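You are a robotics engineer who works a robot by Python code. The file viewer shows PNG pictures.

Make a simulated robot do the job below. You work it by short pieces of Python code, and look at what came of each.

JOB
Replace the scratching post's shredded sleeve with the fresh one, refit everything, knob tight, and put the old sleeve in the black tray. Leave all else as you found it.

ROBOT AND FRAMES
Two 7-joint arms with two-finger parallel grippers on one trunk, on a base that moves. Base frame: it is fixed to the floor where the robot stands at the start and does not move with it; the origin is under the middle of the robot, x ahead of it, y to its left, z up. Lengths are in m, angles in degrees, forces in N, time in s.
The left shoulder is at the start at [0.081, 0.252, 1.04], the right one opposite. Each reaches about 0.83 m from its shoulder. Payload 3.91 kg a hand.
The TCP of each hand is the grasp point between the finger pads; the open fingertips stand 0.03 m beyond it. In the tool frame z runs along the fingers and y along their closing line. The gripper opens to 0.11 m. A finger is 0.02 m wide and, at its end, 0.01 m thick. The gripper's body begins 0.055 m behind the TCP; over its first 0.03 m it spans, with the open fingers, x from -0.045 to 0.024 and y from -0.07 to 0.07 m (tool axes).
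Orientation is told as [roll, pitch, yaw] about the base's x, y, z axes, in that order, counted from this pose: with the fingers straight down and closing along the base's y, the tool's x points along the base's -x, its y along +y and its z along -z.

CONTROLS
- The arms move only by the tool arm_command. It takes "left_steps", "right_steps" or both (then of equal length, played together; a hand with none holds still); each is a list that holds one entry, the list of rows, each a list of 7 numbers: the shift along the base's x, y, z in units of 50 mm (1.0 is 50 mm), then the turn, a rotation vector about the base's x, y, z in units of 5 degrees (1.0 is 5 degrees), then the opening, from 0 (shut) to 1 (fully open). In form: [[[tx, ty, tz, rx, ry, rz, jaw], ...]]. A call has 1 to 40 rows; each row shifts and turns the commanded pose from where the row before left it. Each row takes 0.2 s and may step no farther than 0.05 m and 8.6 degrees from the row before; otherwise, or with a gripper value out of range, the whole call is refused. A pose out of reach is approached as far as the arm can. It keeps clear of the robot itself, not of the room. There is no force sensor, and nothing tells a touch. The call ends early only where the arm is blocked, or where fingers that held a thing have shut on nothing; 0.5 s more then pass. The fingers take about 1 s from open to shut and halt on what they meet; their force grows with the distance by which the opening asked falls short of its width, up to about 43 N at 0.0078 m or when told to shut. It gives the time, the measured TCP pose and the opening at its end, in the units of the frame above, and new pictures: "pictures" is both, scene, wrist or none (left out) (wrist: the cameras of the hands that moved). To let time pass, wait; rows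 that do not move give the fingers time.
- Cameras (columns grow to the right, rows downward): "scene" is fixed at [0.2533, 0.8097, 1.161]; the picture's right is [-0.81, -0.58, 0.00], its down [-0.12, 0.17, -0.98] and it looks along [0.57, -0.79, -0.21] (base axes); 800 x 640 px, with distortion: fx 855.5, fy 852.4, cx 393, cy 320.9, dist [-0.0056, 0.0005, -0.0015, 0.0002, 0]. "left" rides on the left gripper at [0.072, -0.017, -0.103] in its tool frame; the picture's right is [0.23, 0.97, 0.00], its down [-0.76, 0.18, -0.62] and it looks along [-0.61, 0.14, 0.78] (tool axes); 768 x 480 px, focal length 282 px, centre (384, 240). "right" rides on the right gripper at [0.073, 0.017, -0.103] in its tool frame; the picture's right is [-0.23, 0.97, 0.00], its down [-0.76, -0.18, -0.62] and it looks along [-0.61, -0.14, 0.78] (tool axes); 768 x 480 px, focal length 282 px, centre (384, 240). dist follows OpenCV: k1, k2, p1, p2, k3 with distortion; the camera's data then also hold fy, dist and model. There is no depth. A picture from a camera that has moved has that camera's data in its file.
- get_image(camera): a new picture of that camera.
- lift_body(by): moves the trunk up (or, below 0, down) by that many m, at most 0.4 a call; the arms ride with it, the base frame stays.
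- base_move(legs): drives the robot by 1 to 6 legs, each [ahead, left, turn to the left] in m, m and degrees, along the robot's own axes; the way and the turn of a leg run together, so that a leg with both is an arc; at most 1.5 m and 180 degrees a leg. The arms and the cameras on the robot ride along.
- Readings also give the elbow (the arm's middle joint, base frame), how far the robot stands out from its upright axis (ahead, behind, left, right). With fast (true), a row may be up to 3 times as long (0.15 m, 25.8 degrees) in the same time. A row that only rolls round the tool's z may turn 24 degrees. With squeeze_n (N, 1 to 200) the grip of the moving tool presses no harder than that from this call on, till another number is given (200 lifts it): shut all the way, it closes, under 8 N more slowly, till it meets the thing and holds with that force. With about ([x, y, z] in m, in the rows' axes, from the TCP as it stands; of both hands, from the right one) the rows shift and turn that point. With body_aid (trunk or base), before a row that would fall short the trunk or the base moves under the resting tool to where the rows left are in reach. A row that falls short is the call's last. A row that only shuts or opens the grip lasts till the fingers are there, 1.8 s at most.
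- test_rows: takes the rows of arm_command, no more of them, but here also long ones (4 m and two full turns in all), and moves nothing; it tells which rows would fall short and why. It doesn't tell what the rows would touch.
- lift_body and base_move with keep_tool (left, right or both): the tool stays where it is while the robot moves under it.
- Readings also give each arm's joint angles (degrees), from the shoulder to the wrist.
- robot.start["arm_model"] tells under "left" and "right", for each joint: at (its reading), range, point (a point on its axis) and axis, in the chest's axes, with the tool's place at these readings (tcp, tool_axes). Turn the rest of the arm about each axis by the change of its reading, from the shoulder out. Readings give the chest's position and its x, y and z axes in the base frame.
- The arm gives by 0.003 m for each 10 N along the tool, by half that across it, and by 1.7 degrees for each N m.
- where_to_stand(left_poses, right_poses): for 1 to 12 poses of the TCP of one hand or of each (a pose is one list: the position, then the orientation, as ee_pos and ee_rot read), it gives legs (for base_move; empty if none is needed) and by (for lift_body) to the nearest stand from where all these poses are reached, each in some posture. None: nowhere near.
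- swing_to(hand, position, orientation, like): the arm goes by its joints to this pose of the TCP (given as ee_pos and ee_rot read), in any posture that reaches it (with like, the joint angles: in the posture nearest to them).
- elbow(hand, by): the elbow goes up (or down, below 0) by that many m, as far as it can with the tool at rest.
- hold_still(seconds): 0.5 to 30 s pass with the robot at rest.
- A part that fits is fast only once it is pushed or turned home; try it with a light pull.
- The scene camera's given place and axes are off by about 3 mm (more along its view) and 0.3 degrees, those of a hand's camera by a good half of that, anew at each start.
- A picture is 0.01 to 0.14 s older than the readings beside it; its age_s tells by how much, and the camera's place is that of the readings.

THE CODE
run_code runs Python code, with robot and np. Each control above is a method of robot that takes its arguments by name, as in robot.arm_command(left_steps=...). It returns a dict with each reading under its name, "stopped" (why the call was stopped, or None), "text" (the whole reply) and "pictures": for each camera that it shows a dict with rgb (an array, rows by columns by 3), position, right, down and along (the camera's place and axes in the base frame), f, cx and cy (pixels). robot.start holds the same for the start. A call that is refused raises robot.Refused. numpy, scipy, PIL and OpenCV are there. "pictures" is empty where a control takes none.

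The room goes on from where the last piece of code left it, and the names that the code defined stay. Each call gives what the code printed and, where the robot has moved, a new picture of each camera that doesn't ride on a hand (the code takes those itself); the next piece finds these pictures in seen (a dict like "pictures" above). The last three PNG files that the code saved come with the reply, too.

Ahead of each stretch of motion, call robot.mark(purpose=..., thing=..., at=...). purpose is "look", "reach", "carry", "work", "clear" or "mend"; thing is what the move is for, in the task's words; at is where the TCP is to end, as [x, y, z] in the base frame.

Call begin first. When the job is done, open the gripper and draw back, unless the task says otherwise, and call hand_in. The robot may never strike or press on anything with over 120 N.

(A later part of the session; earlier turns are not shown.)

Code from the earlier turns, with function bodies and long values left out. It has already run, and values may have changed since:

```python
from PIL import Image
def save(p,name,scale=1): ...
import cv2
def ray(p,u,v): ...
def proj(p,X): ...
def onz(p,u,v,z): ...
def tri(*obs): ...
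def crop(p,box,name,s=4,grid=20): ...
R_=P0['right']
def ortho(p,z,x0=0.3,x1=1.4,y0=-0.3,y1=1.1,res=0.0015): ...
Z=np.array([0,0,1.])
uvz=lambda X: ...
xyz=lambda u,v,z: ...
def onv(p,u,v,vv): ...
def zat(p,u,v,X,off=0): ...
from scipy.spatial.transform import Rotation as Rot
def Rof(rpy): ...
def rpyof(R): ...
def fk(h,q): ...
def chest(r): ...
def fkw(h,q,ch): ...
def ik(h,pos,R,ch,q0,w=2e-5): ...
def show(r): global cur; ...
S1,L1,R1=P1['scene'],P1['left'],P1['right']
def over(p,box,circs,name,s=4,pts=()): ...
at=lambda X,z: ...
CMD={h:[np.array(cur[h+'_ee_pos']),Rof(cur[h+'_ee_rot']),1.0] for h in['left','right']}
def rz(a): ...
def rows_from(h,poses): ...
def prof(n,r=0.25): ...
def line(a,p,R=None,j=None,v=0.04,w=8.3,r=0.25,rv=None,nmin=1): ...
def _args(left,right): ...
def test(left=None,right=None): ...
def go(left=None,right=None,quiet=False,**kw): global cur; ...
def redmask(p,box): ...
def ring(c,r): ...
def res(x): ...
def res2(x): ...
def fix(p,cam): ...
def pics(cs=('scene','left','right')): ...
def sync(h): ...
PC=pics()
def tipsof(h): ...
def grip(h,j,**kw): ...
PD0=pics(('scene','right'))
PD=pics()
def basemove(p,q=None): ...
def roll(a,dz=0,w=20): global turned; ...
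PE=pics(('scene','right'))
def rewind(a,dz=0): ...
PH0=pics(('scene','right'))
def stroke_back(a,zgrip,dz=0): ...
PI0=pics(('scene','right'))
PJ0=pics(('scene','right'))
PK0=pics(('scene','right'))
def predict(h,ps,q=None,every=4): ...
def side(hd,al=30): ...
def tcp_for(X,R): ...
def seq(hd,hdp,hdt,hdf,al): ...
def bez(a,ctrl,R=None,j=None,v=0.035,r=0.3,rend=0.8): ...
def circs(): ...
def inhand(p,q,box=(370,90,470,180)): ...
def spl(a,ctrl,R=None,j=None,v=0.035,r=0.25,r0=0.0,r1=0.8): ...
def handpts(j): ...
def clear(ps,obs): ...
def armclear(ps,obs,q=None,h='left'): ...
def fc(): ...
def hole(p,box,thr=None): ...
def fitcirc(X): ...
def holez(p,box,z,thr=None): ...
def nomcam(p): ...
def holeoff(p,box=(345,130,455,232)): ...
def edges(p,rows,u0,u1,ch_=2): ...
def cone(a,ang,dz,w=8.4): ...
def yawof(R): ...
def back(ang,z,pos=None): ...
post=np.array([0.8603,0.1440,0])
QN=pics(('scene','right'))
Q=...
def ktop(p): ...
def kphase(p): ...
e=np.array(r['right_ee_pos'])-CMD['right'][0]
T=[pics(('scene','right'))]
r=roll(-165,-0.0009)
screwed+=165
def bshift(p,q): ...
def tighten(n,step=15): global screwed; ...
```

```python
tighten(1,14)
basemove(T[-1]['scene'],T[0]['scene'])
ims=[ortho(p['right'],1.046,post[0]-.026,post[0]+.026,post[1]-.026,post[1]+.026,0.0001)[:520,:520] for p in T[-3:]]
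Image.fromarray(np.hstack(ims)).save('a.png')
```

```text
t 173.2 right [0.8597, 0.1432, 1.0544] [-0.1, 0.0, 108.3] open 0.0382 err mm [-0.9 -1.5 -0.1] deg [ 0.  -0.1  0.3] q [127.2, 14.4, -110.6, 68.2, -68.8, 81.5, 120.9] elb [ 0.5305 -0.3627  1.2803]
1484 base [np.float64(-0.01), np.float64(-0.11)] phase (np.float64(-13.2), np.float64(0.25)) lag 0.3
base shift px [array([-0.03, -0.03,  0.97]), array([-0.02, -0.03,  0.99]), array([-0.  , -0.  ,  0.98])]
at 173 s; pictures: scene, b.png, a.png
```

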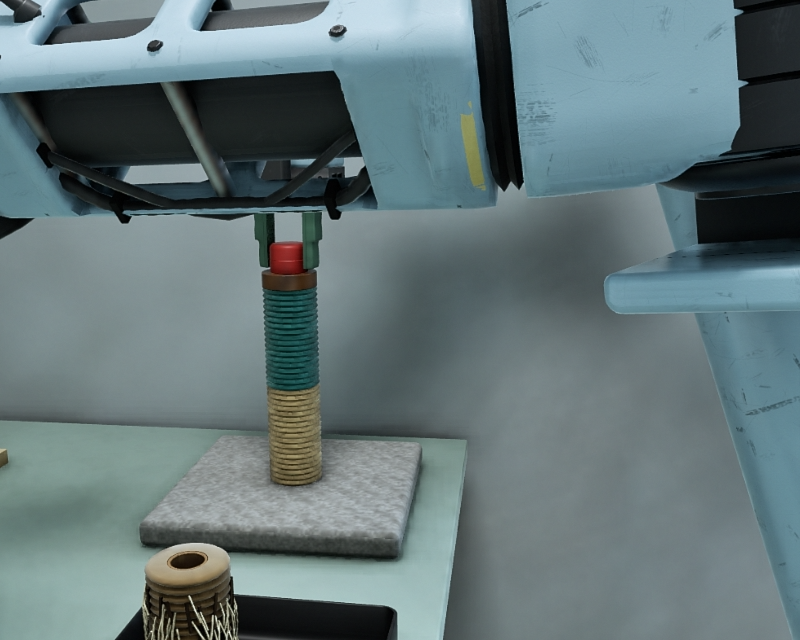

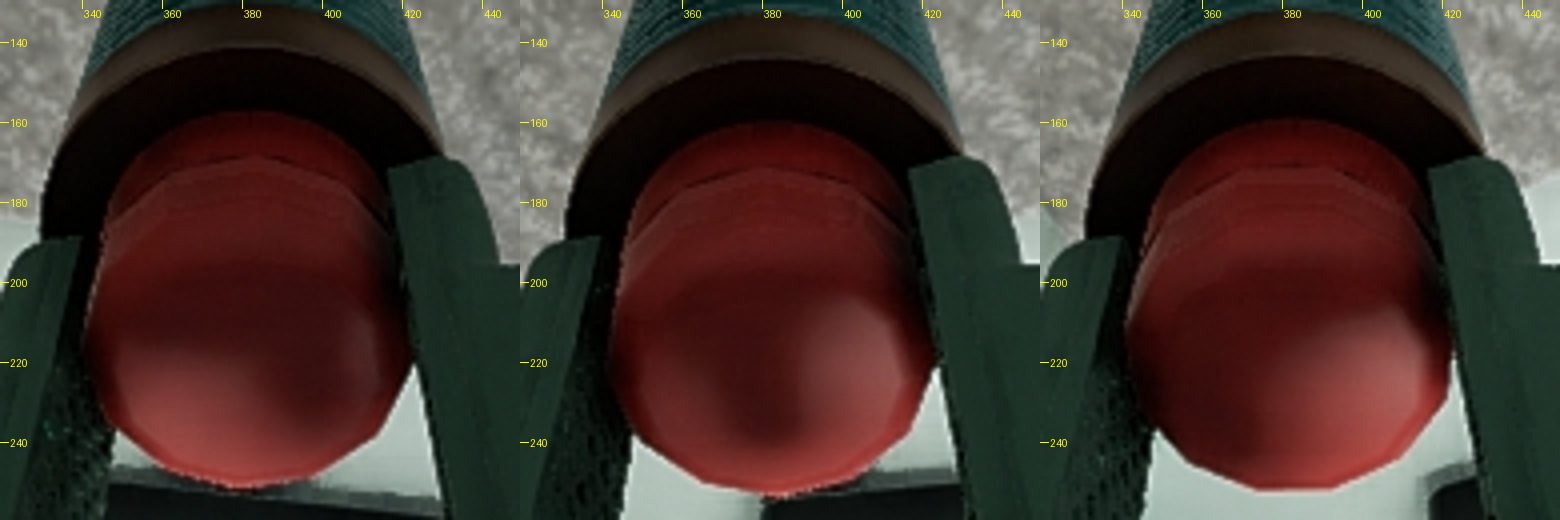

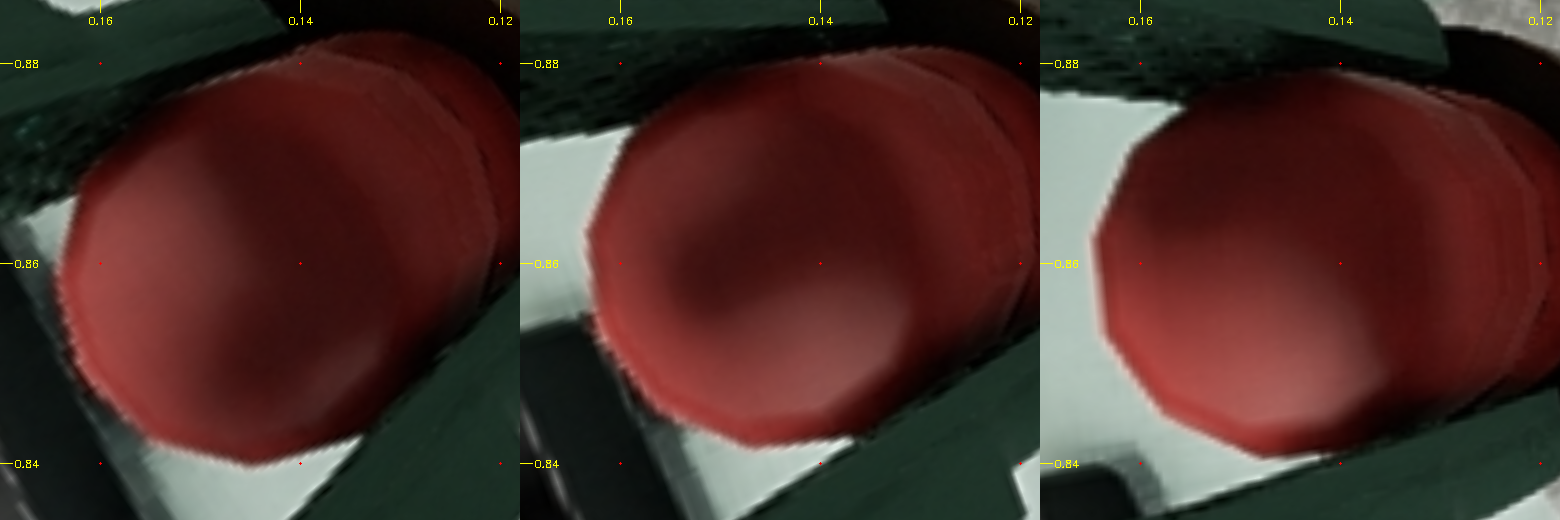

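```python
yaws=[17,-148,-163,-178,167,152,137,122,108]
print(len(T))
def cmdcam(p,yaw):
    R=Rof([0,0,yaw]);q=dict(p);q['position']=at(post,1.0545)+R@np.array([0.073,0.017,-0.103])
    Rc=Rof(robot.start['right_ee_rot']).T@np.stack([R_['right'],R_['down'],R_['along']],1)
    q['right'],q['down'],q['along']=(R@Rc).T;return q
sift=cv2.SIFT_create(contrastThreshold=0.01)
def feats(p,yaw):
    q=cmdcam(p,yaw);im=ortho(q,0.789,post[0]-.2,post[0]+.2,post[1]-.2,post[1]+.2,0.0007)
    g=cv2.cvtColor(im,cv2.COLOR_RGB2GRAY);hsv=cv2.cvtColor(im,cv2.COLOR_RGB2HSV)
    m=((np.abs(im[...,0].astype(int)-im[...,1])<9)&(g>50)).astype(np.uint8);m=cv2.erode(cv2.morphologyEx(m,cv2.MORPH_CLOSE,np.ones((2,2))),np.ones((13,13)))
    return sift.detectAndCompute(g,m)
F=[feats(t['right'],y) for t,y in zip(T,yaws)]
tot=0
for i in range(2,len(T)):
    (k0,d0),(k1,d1)=F[i-1],F[i]
    ms=[m for m,n in cv2.BFMatcher().knnMatch(d0,d1,2) if m.distance<0.75*n.distance]
    A,inl=cv2.estimateAffinePartial2D(np.float32([k0[m.queryIdx].pt for m in ms]),np.float32([k1[m.trainIdx].pt for m in ms]),ransacReprojThreshold=1.5)
    an=np.degrees(np.arctan2(A[1,0],A[0,0]));tot+=an;print(yaws[i],inl.sum(),'%.2f'%an,'lag %.2f'%tot)
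(k0,d0),(k1,d1)=feats(PD0['right'],73),feats(PD['right'],93)
print(cur['text'])
```

```text
9
-163 925 -0.27 lag -0.27
-178 1007 0.11 lag -0.16
167 1033 0.10 lag -0.06
152 1011 0.37 lag 0.32
137 937 0.39 lag 0.71
122 946 -0.30 lag 0.41
108 994 -0.22 lag 0.19
t: 173.2
left_ee_pos: [0.9054, 0.3641, 1.2208]
left_ee_rot: [-0.3, 61.9, 93.0]
left_opening: 0.1093
left_joint angles: [102.7, 25.6, -46.3, 59.3, -67.2, 83.5, -51.9]
left_elbow: [0.6313, 0.6153, 1.1731]
right_ee_pos: [0.8597, 0.1432, 1.0544]
right_ee_rot: [-0.1, 0.0, 108.3]
right_opening: 0.0382
right_joint angles: [127.2, 14.4, -110.6, 68.2, -68.8, 81.5, 120.9]
right_elbow: [0.6392, -0.0667, 1.2803]
right joints allow a turn about the tool's z of: [50.0, -290.0]
trunk travel left (down, up): [-0.451, 0.063]
robot x, y, heading: [0.2755, 0.2411, 0.3]
stands out: [0.7, 0.28, 0.454, 0.386]
chest position: [0.3032, 0.2399, 1.1997]
chest axes: [[0.9368, -0.0029, -0.3498], [0.0031, 1.0, 0.0001], [0.3498, -0.0012, 0.9368]]
at 173 s; pictures: none, as the robot has not moved
```

```python
r=grip('right',0,squeeze_n=200)
tighten(1,12);yaws.append(96)
basemove(T[-1]['scene'],T[0]['scene'])
ims=[ortho(p['right'],1.046,post[0]-.026,post[0]+.026,post[1]-.026,post[1]+.026,0.0001)[:520,:520] for p in T[-3:]]
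Image.fromarray(np.hstack(ims)).save('a.png')
def lagstep():
    (k0,d0),(k1,d1)=feats(T[-2]['right'],yaws[-2]),feats(T[-1]['right'],yaws[-1])
    ms=[m for m,n in cv2.BFMatcher().knnMatch(d0,d1,2) if m.distance<0.75*n.distance]
    A,inl=cv2.estimateAffinePartial2D(np.float32([k0[m.queryIdx].pt for m in ms]),np.float32([k1[m.trainIdx].pt for m in ms]),ransacReprojThreshold=1.5)
    return np.degrees(np.arctan2(A[1,0],A[0,0]))
tot+=lagstep();print('lag',tot)
```

```text
t 173.5 right [0.8597, 0.1433, 1.0544] [-0.1, 0.0, 108.2] open 0.0385 err mm [-0.9 -1.4 -0.1] deg [ 0.  -0.1  0.2] q [127.3, 14.4, -110.6, 68.3, -68.8, 81.5, 121.0] elb [ 0.5305 -0.3627  1.2803]
t 174.3 right [0.8605, 0.1441, 1.0538] [-0.2, 0.1, 96.8] open 0.0382 err mm [-0.1 -0.6 -0.7] deg [-0.1 -0.2  0.8] q [127.8, 14.3, -111.5, 68.4, -68.1, 80.9, 132.3] elb [ 0.5297 -0.3627  1.2809]
1496 base [np.float64(0.08), np.float64(0.08)] phase (np.float64(-5.2), np.float64(0.19)) lag 0.8
base shift px [array([ 0.03, -0.02,  0.98]), array([-0.05, -0.01,  0.95]), array([0.11, 0.05, 0.95])]
lag 0.7305517919134806
at 174 s; pictures: scene, b.png, a.png
```

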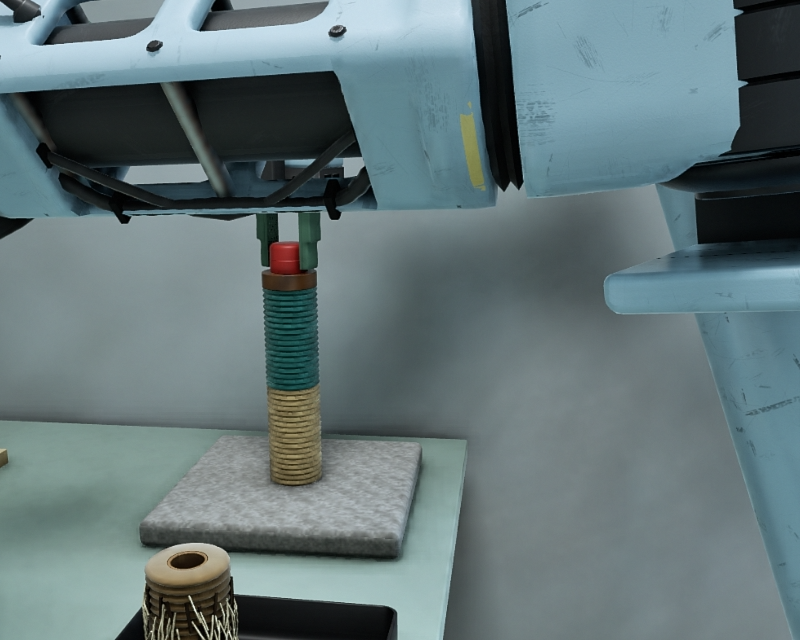

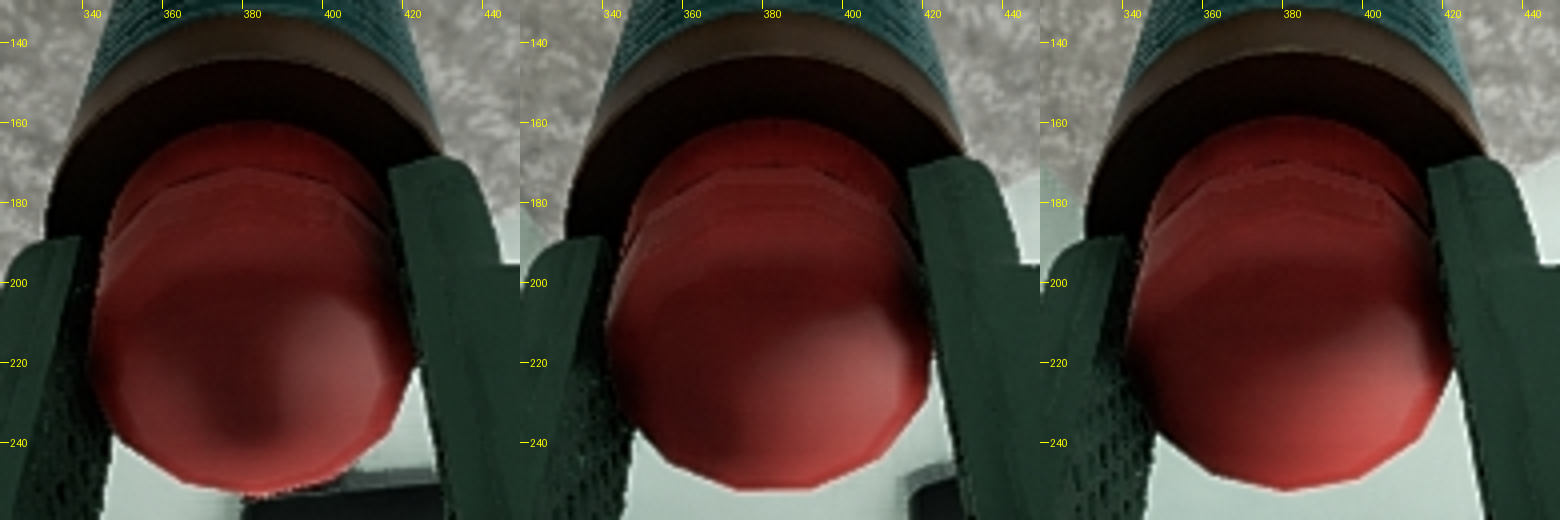

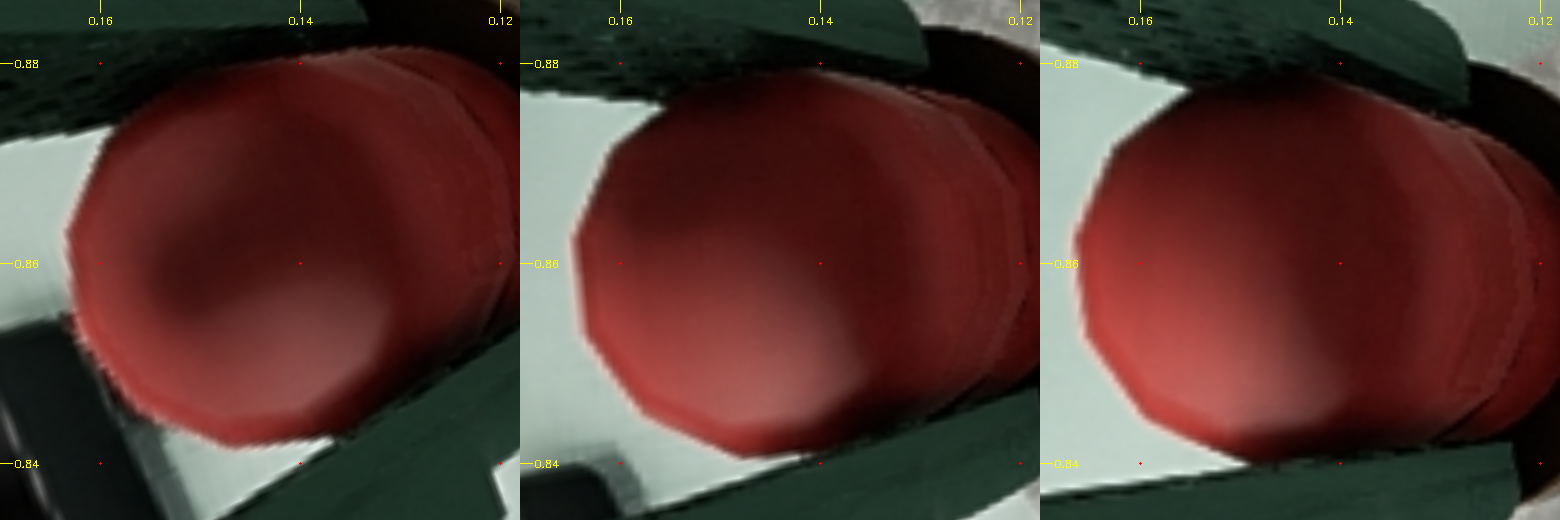

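```python
end=xyz(0.77,-0.27,1.20)
robot.mark(purpose='clear',thing='knob',at=[float(x) for x in end])
r=grip('right',0.55)
assert r['right_opening']>0.05
a=CMD['right'];ps=spl(a,[a[0]+0.085*Z,end],j=1.0,v=0.03)
if test(right=ps): r=go(right=ps)
E=pics();basemove(E['scene'])
Image.fromarray(np.hstack([np.asarray(crop(p,(235,230,355,500),None,4)) for p in(S1,E['scene'])])).save('a.png')
save(E['right'],'b.png',2);save(E['left'],'c.png',1.5)
```

```text
t 174.9 right [0.8605, 0.1439, 1.0539] [-0.2, 0.0, 96.1] open 0.06 err mm [-0.1 -0.8 -0.6] deg [ 0.  -0.2  0.1] q [127.8, 14.3, -111.5, 68.4, -68.1, 80.9, 133.0] elb [ 0.5297 -0.3627  1.2809]
test: every row is in reach
t 176.7 right [0.8046, 0.1257, 1.1992] [-0.5, -0.1, 95.9] open 0.1098 err mm [-1.1 -3.  -0.8] deg [ 0.2 -0.5 -0.1] q [142.9, 20.2, -106.6, 76.8, -60.2, 92.7, 136.8] elb [ 0.4781 -0.3731  1.3592]
base shift px [array([ 1.02, -0.11,  0.75]), array([ 1.26, -1.03,  0.91]), array([-0.31, -0.85,  0.96])]
at 177 s; pictures: scene, a.png, b.png, c.png
```

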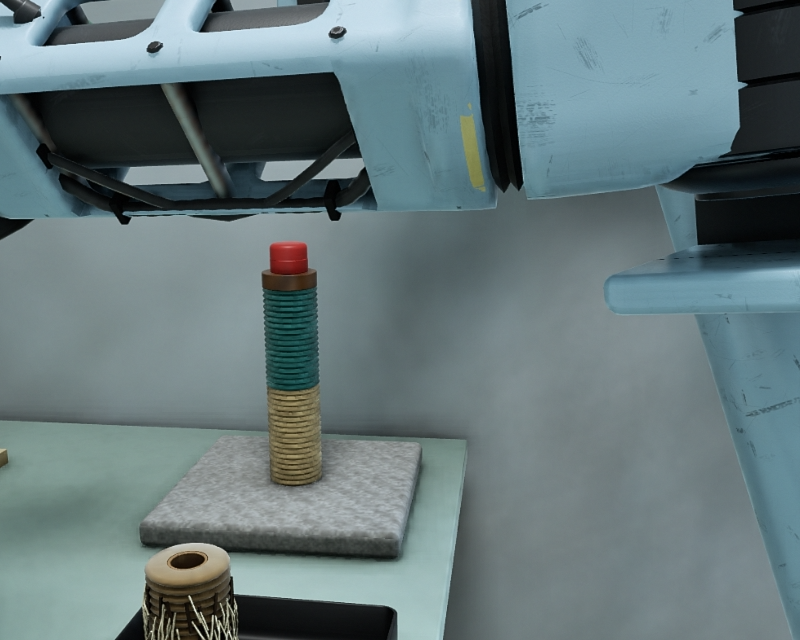

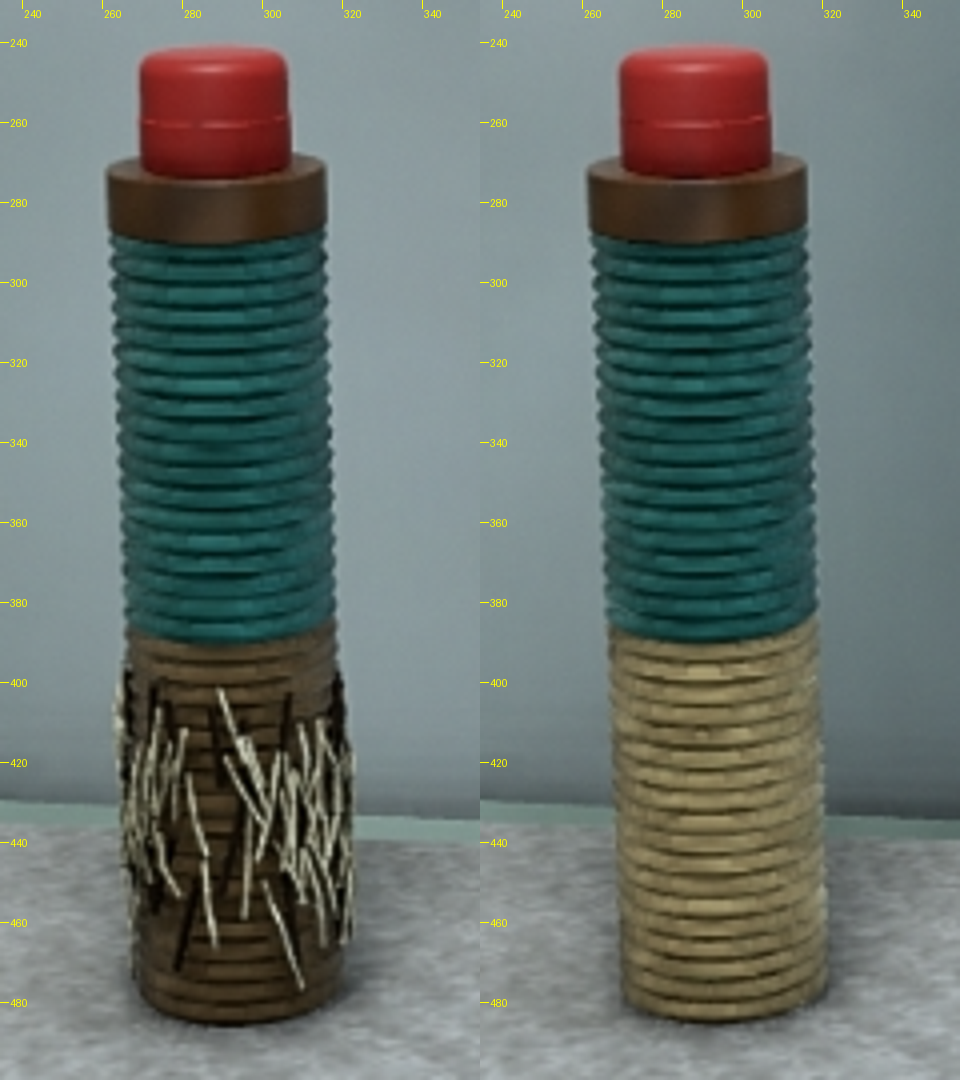

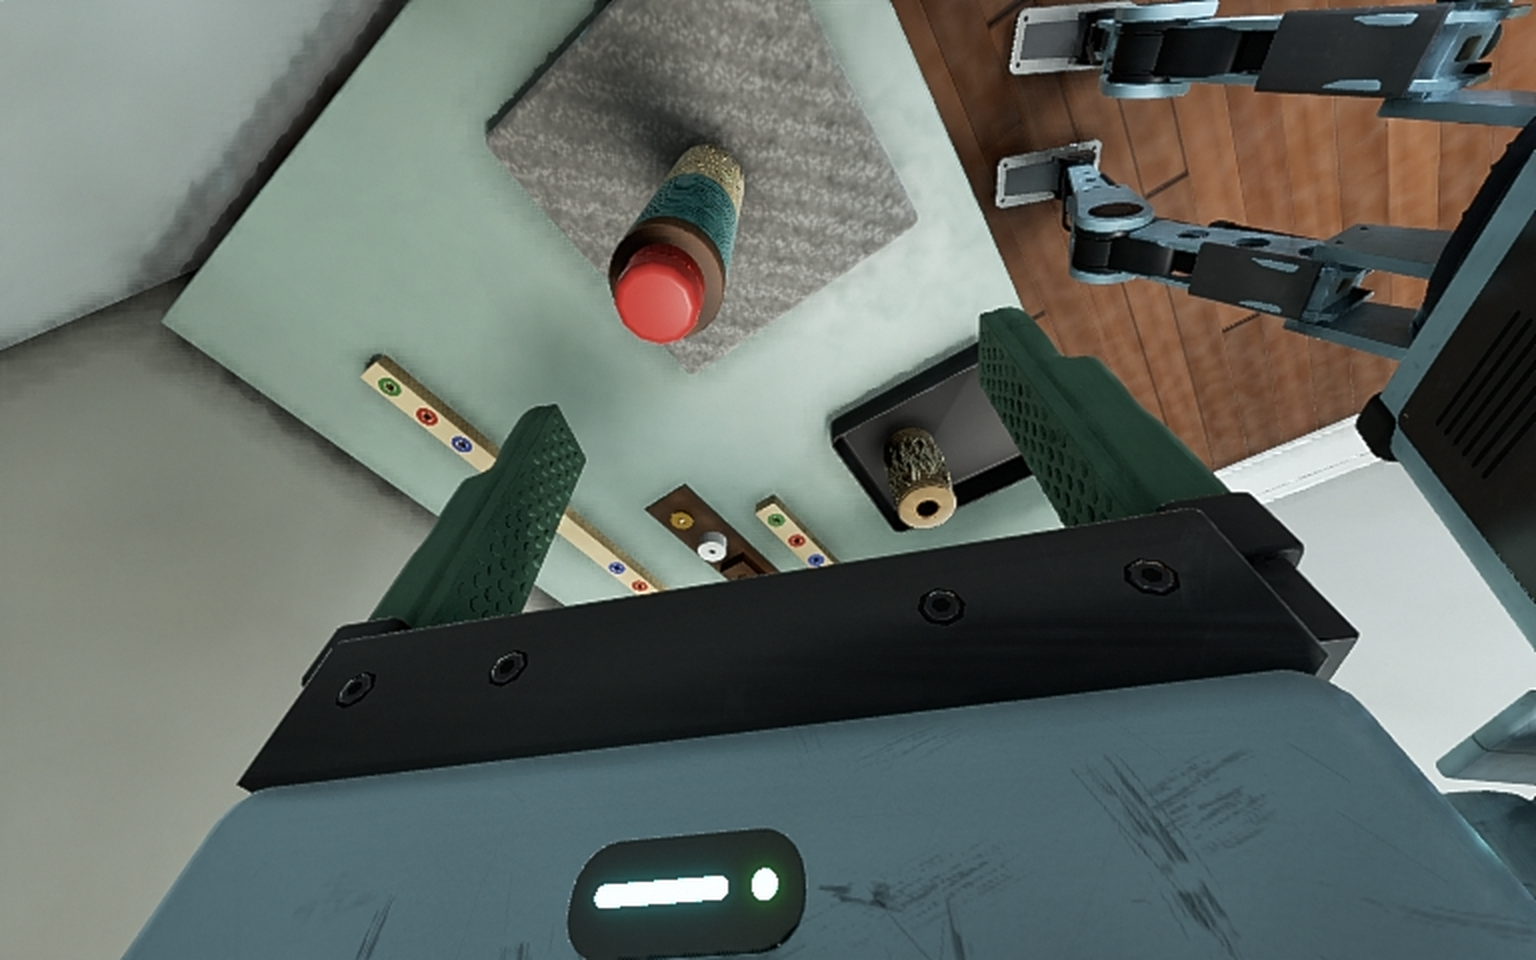

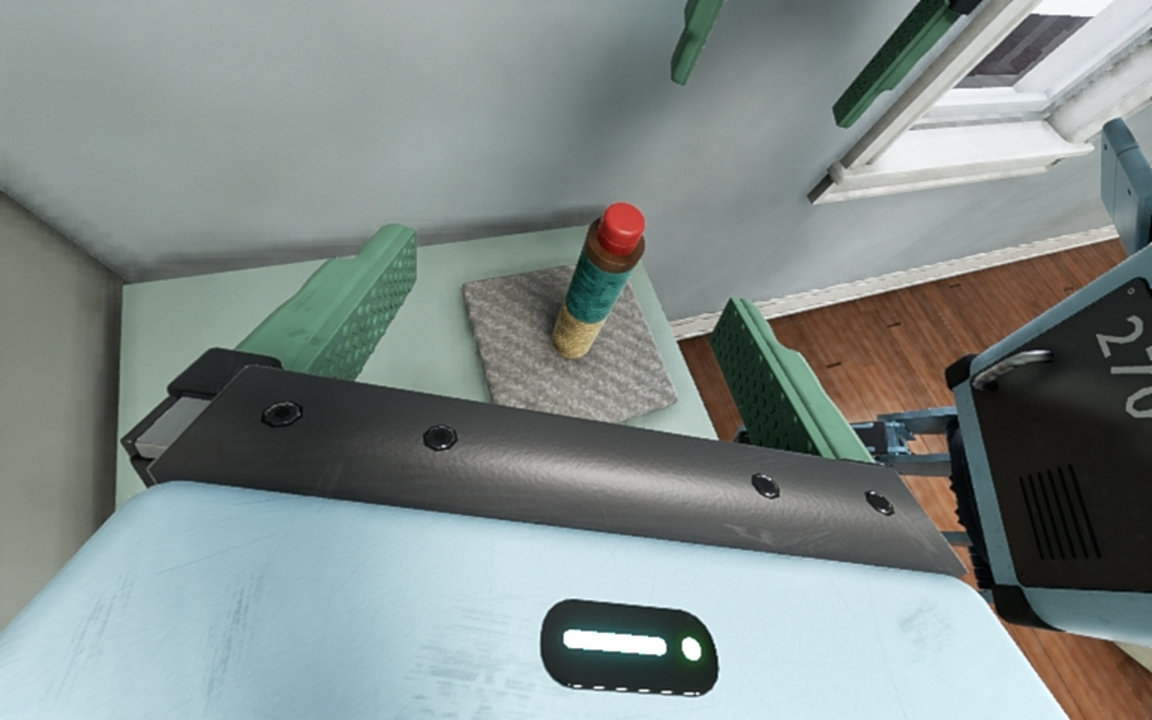

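Request:
hand_in()

```text
Handed in.
```

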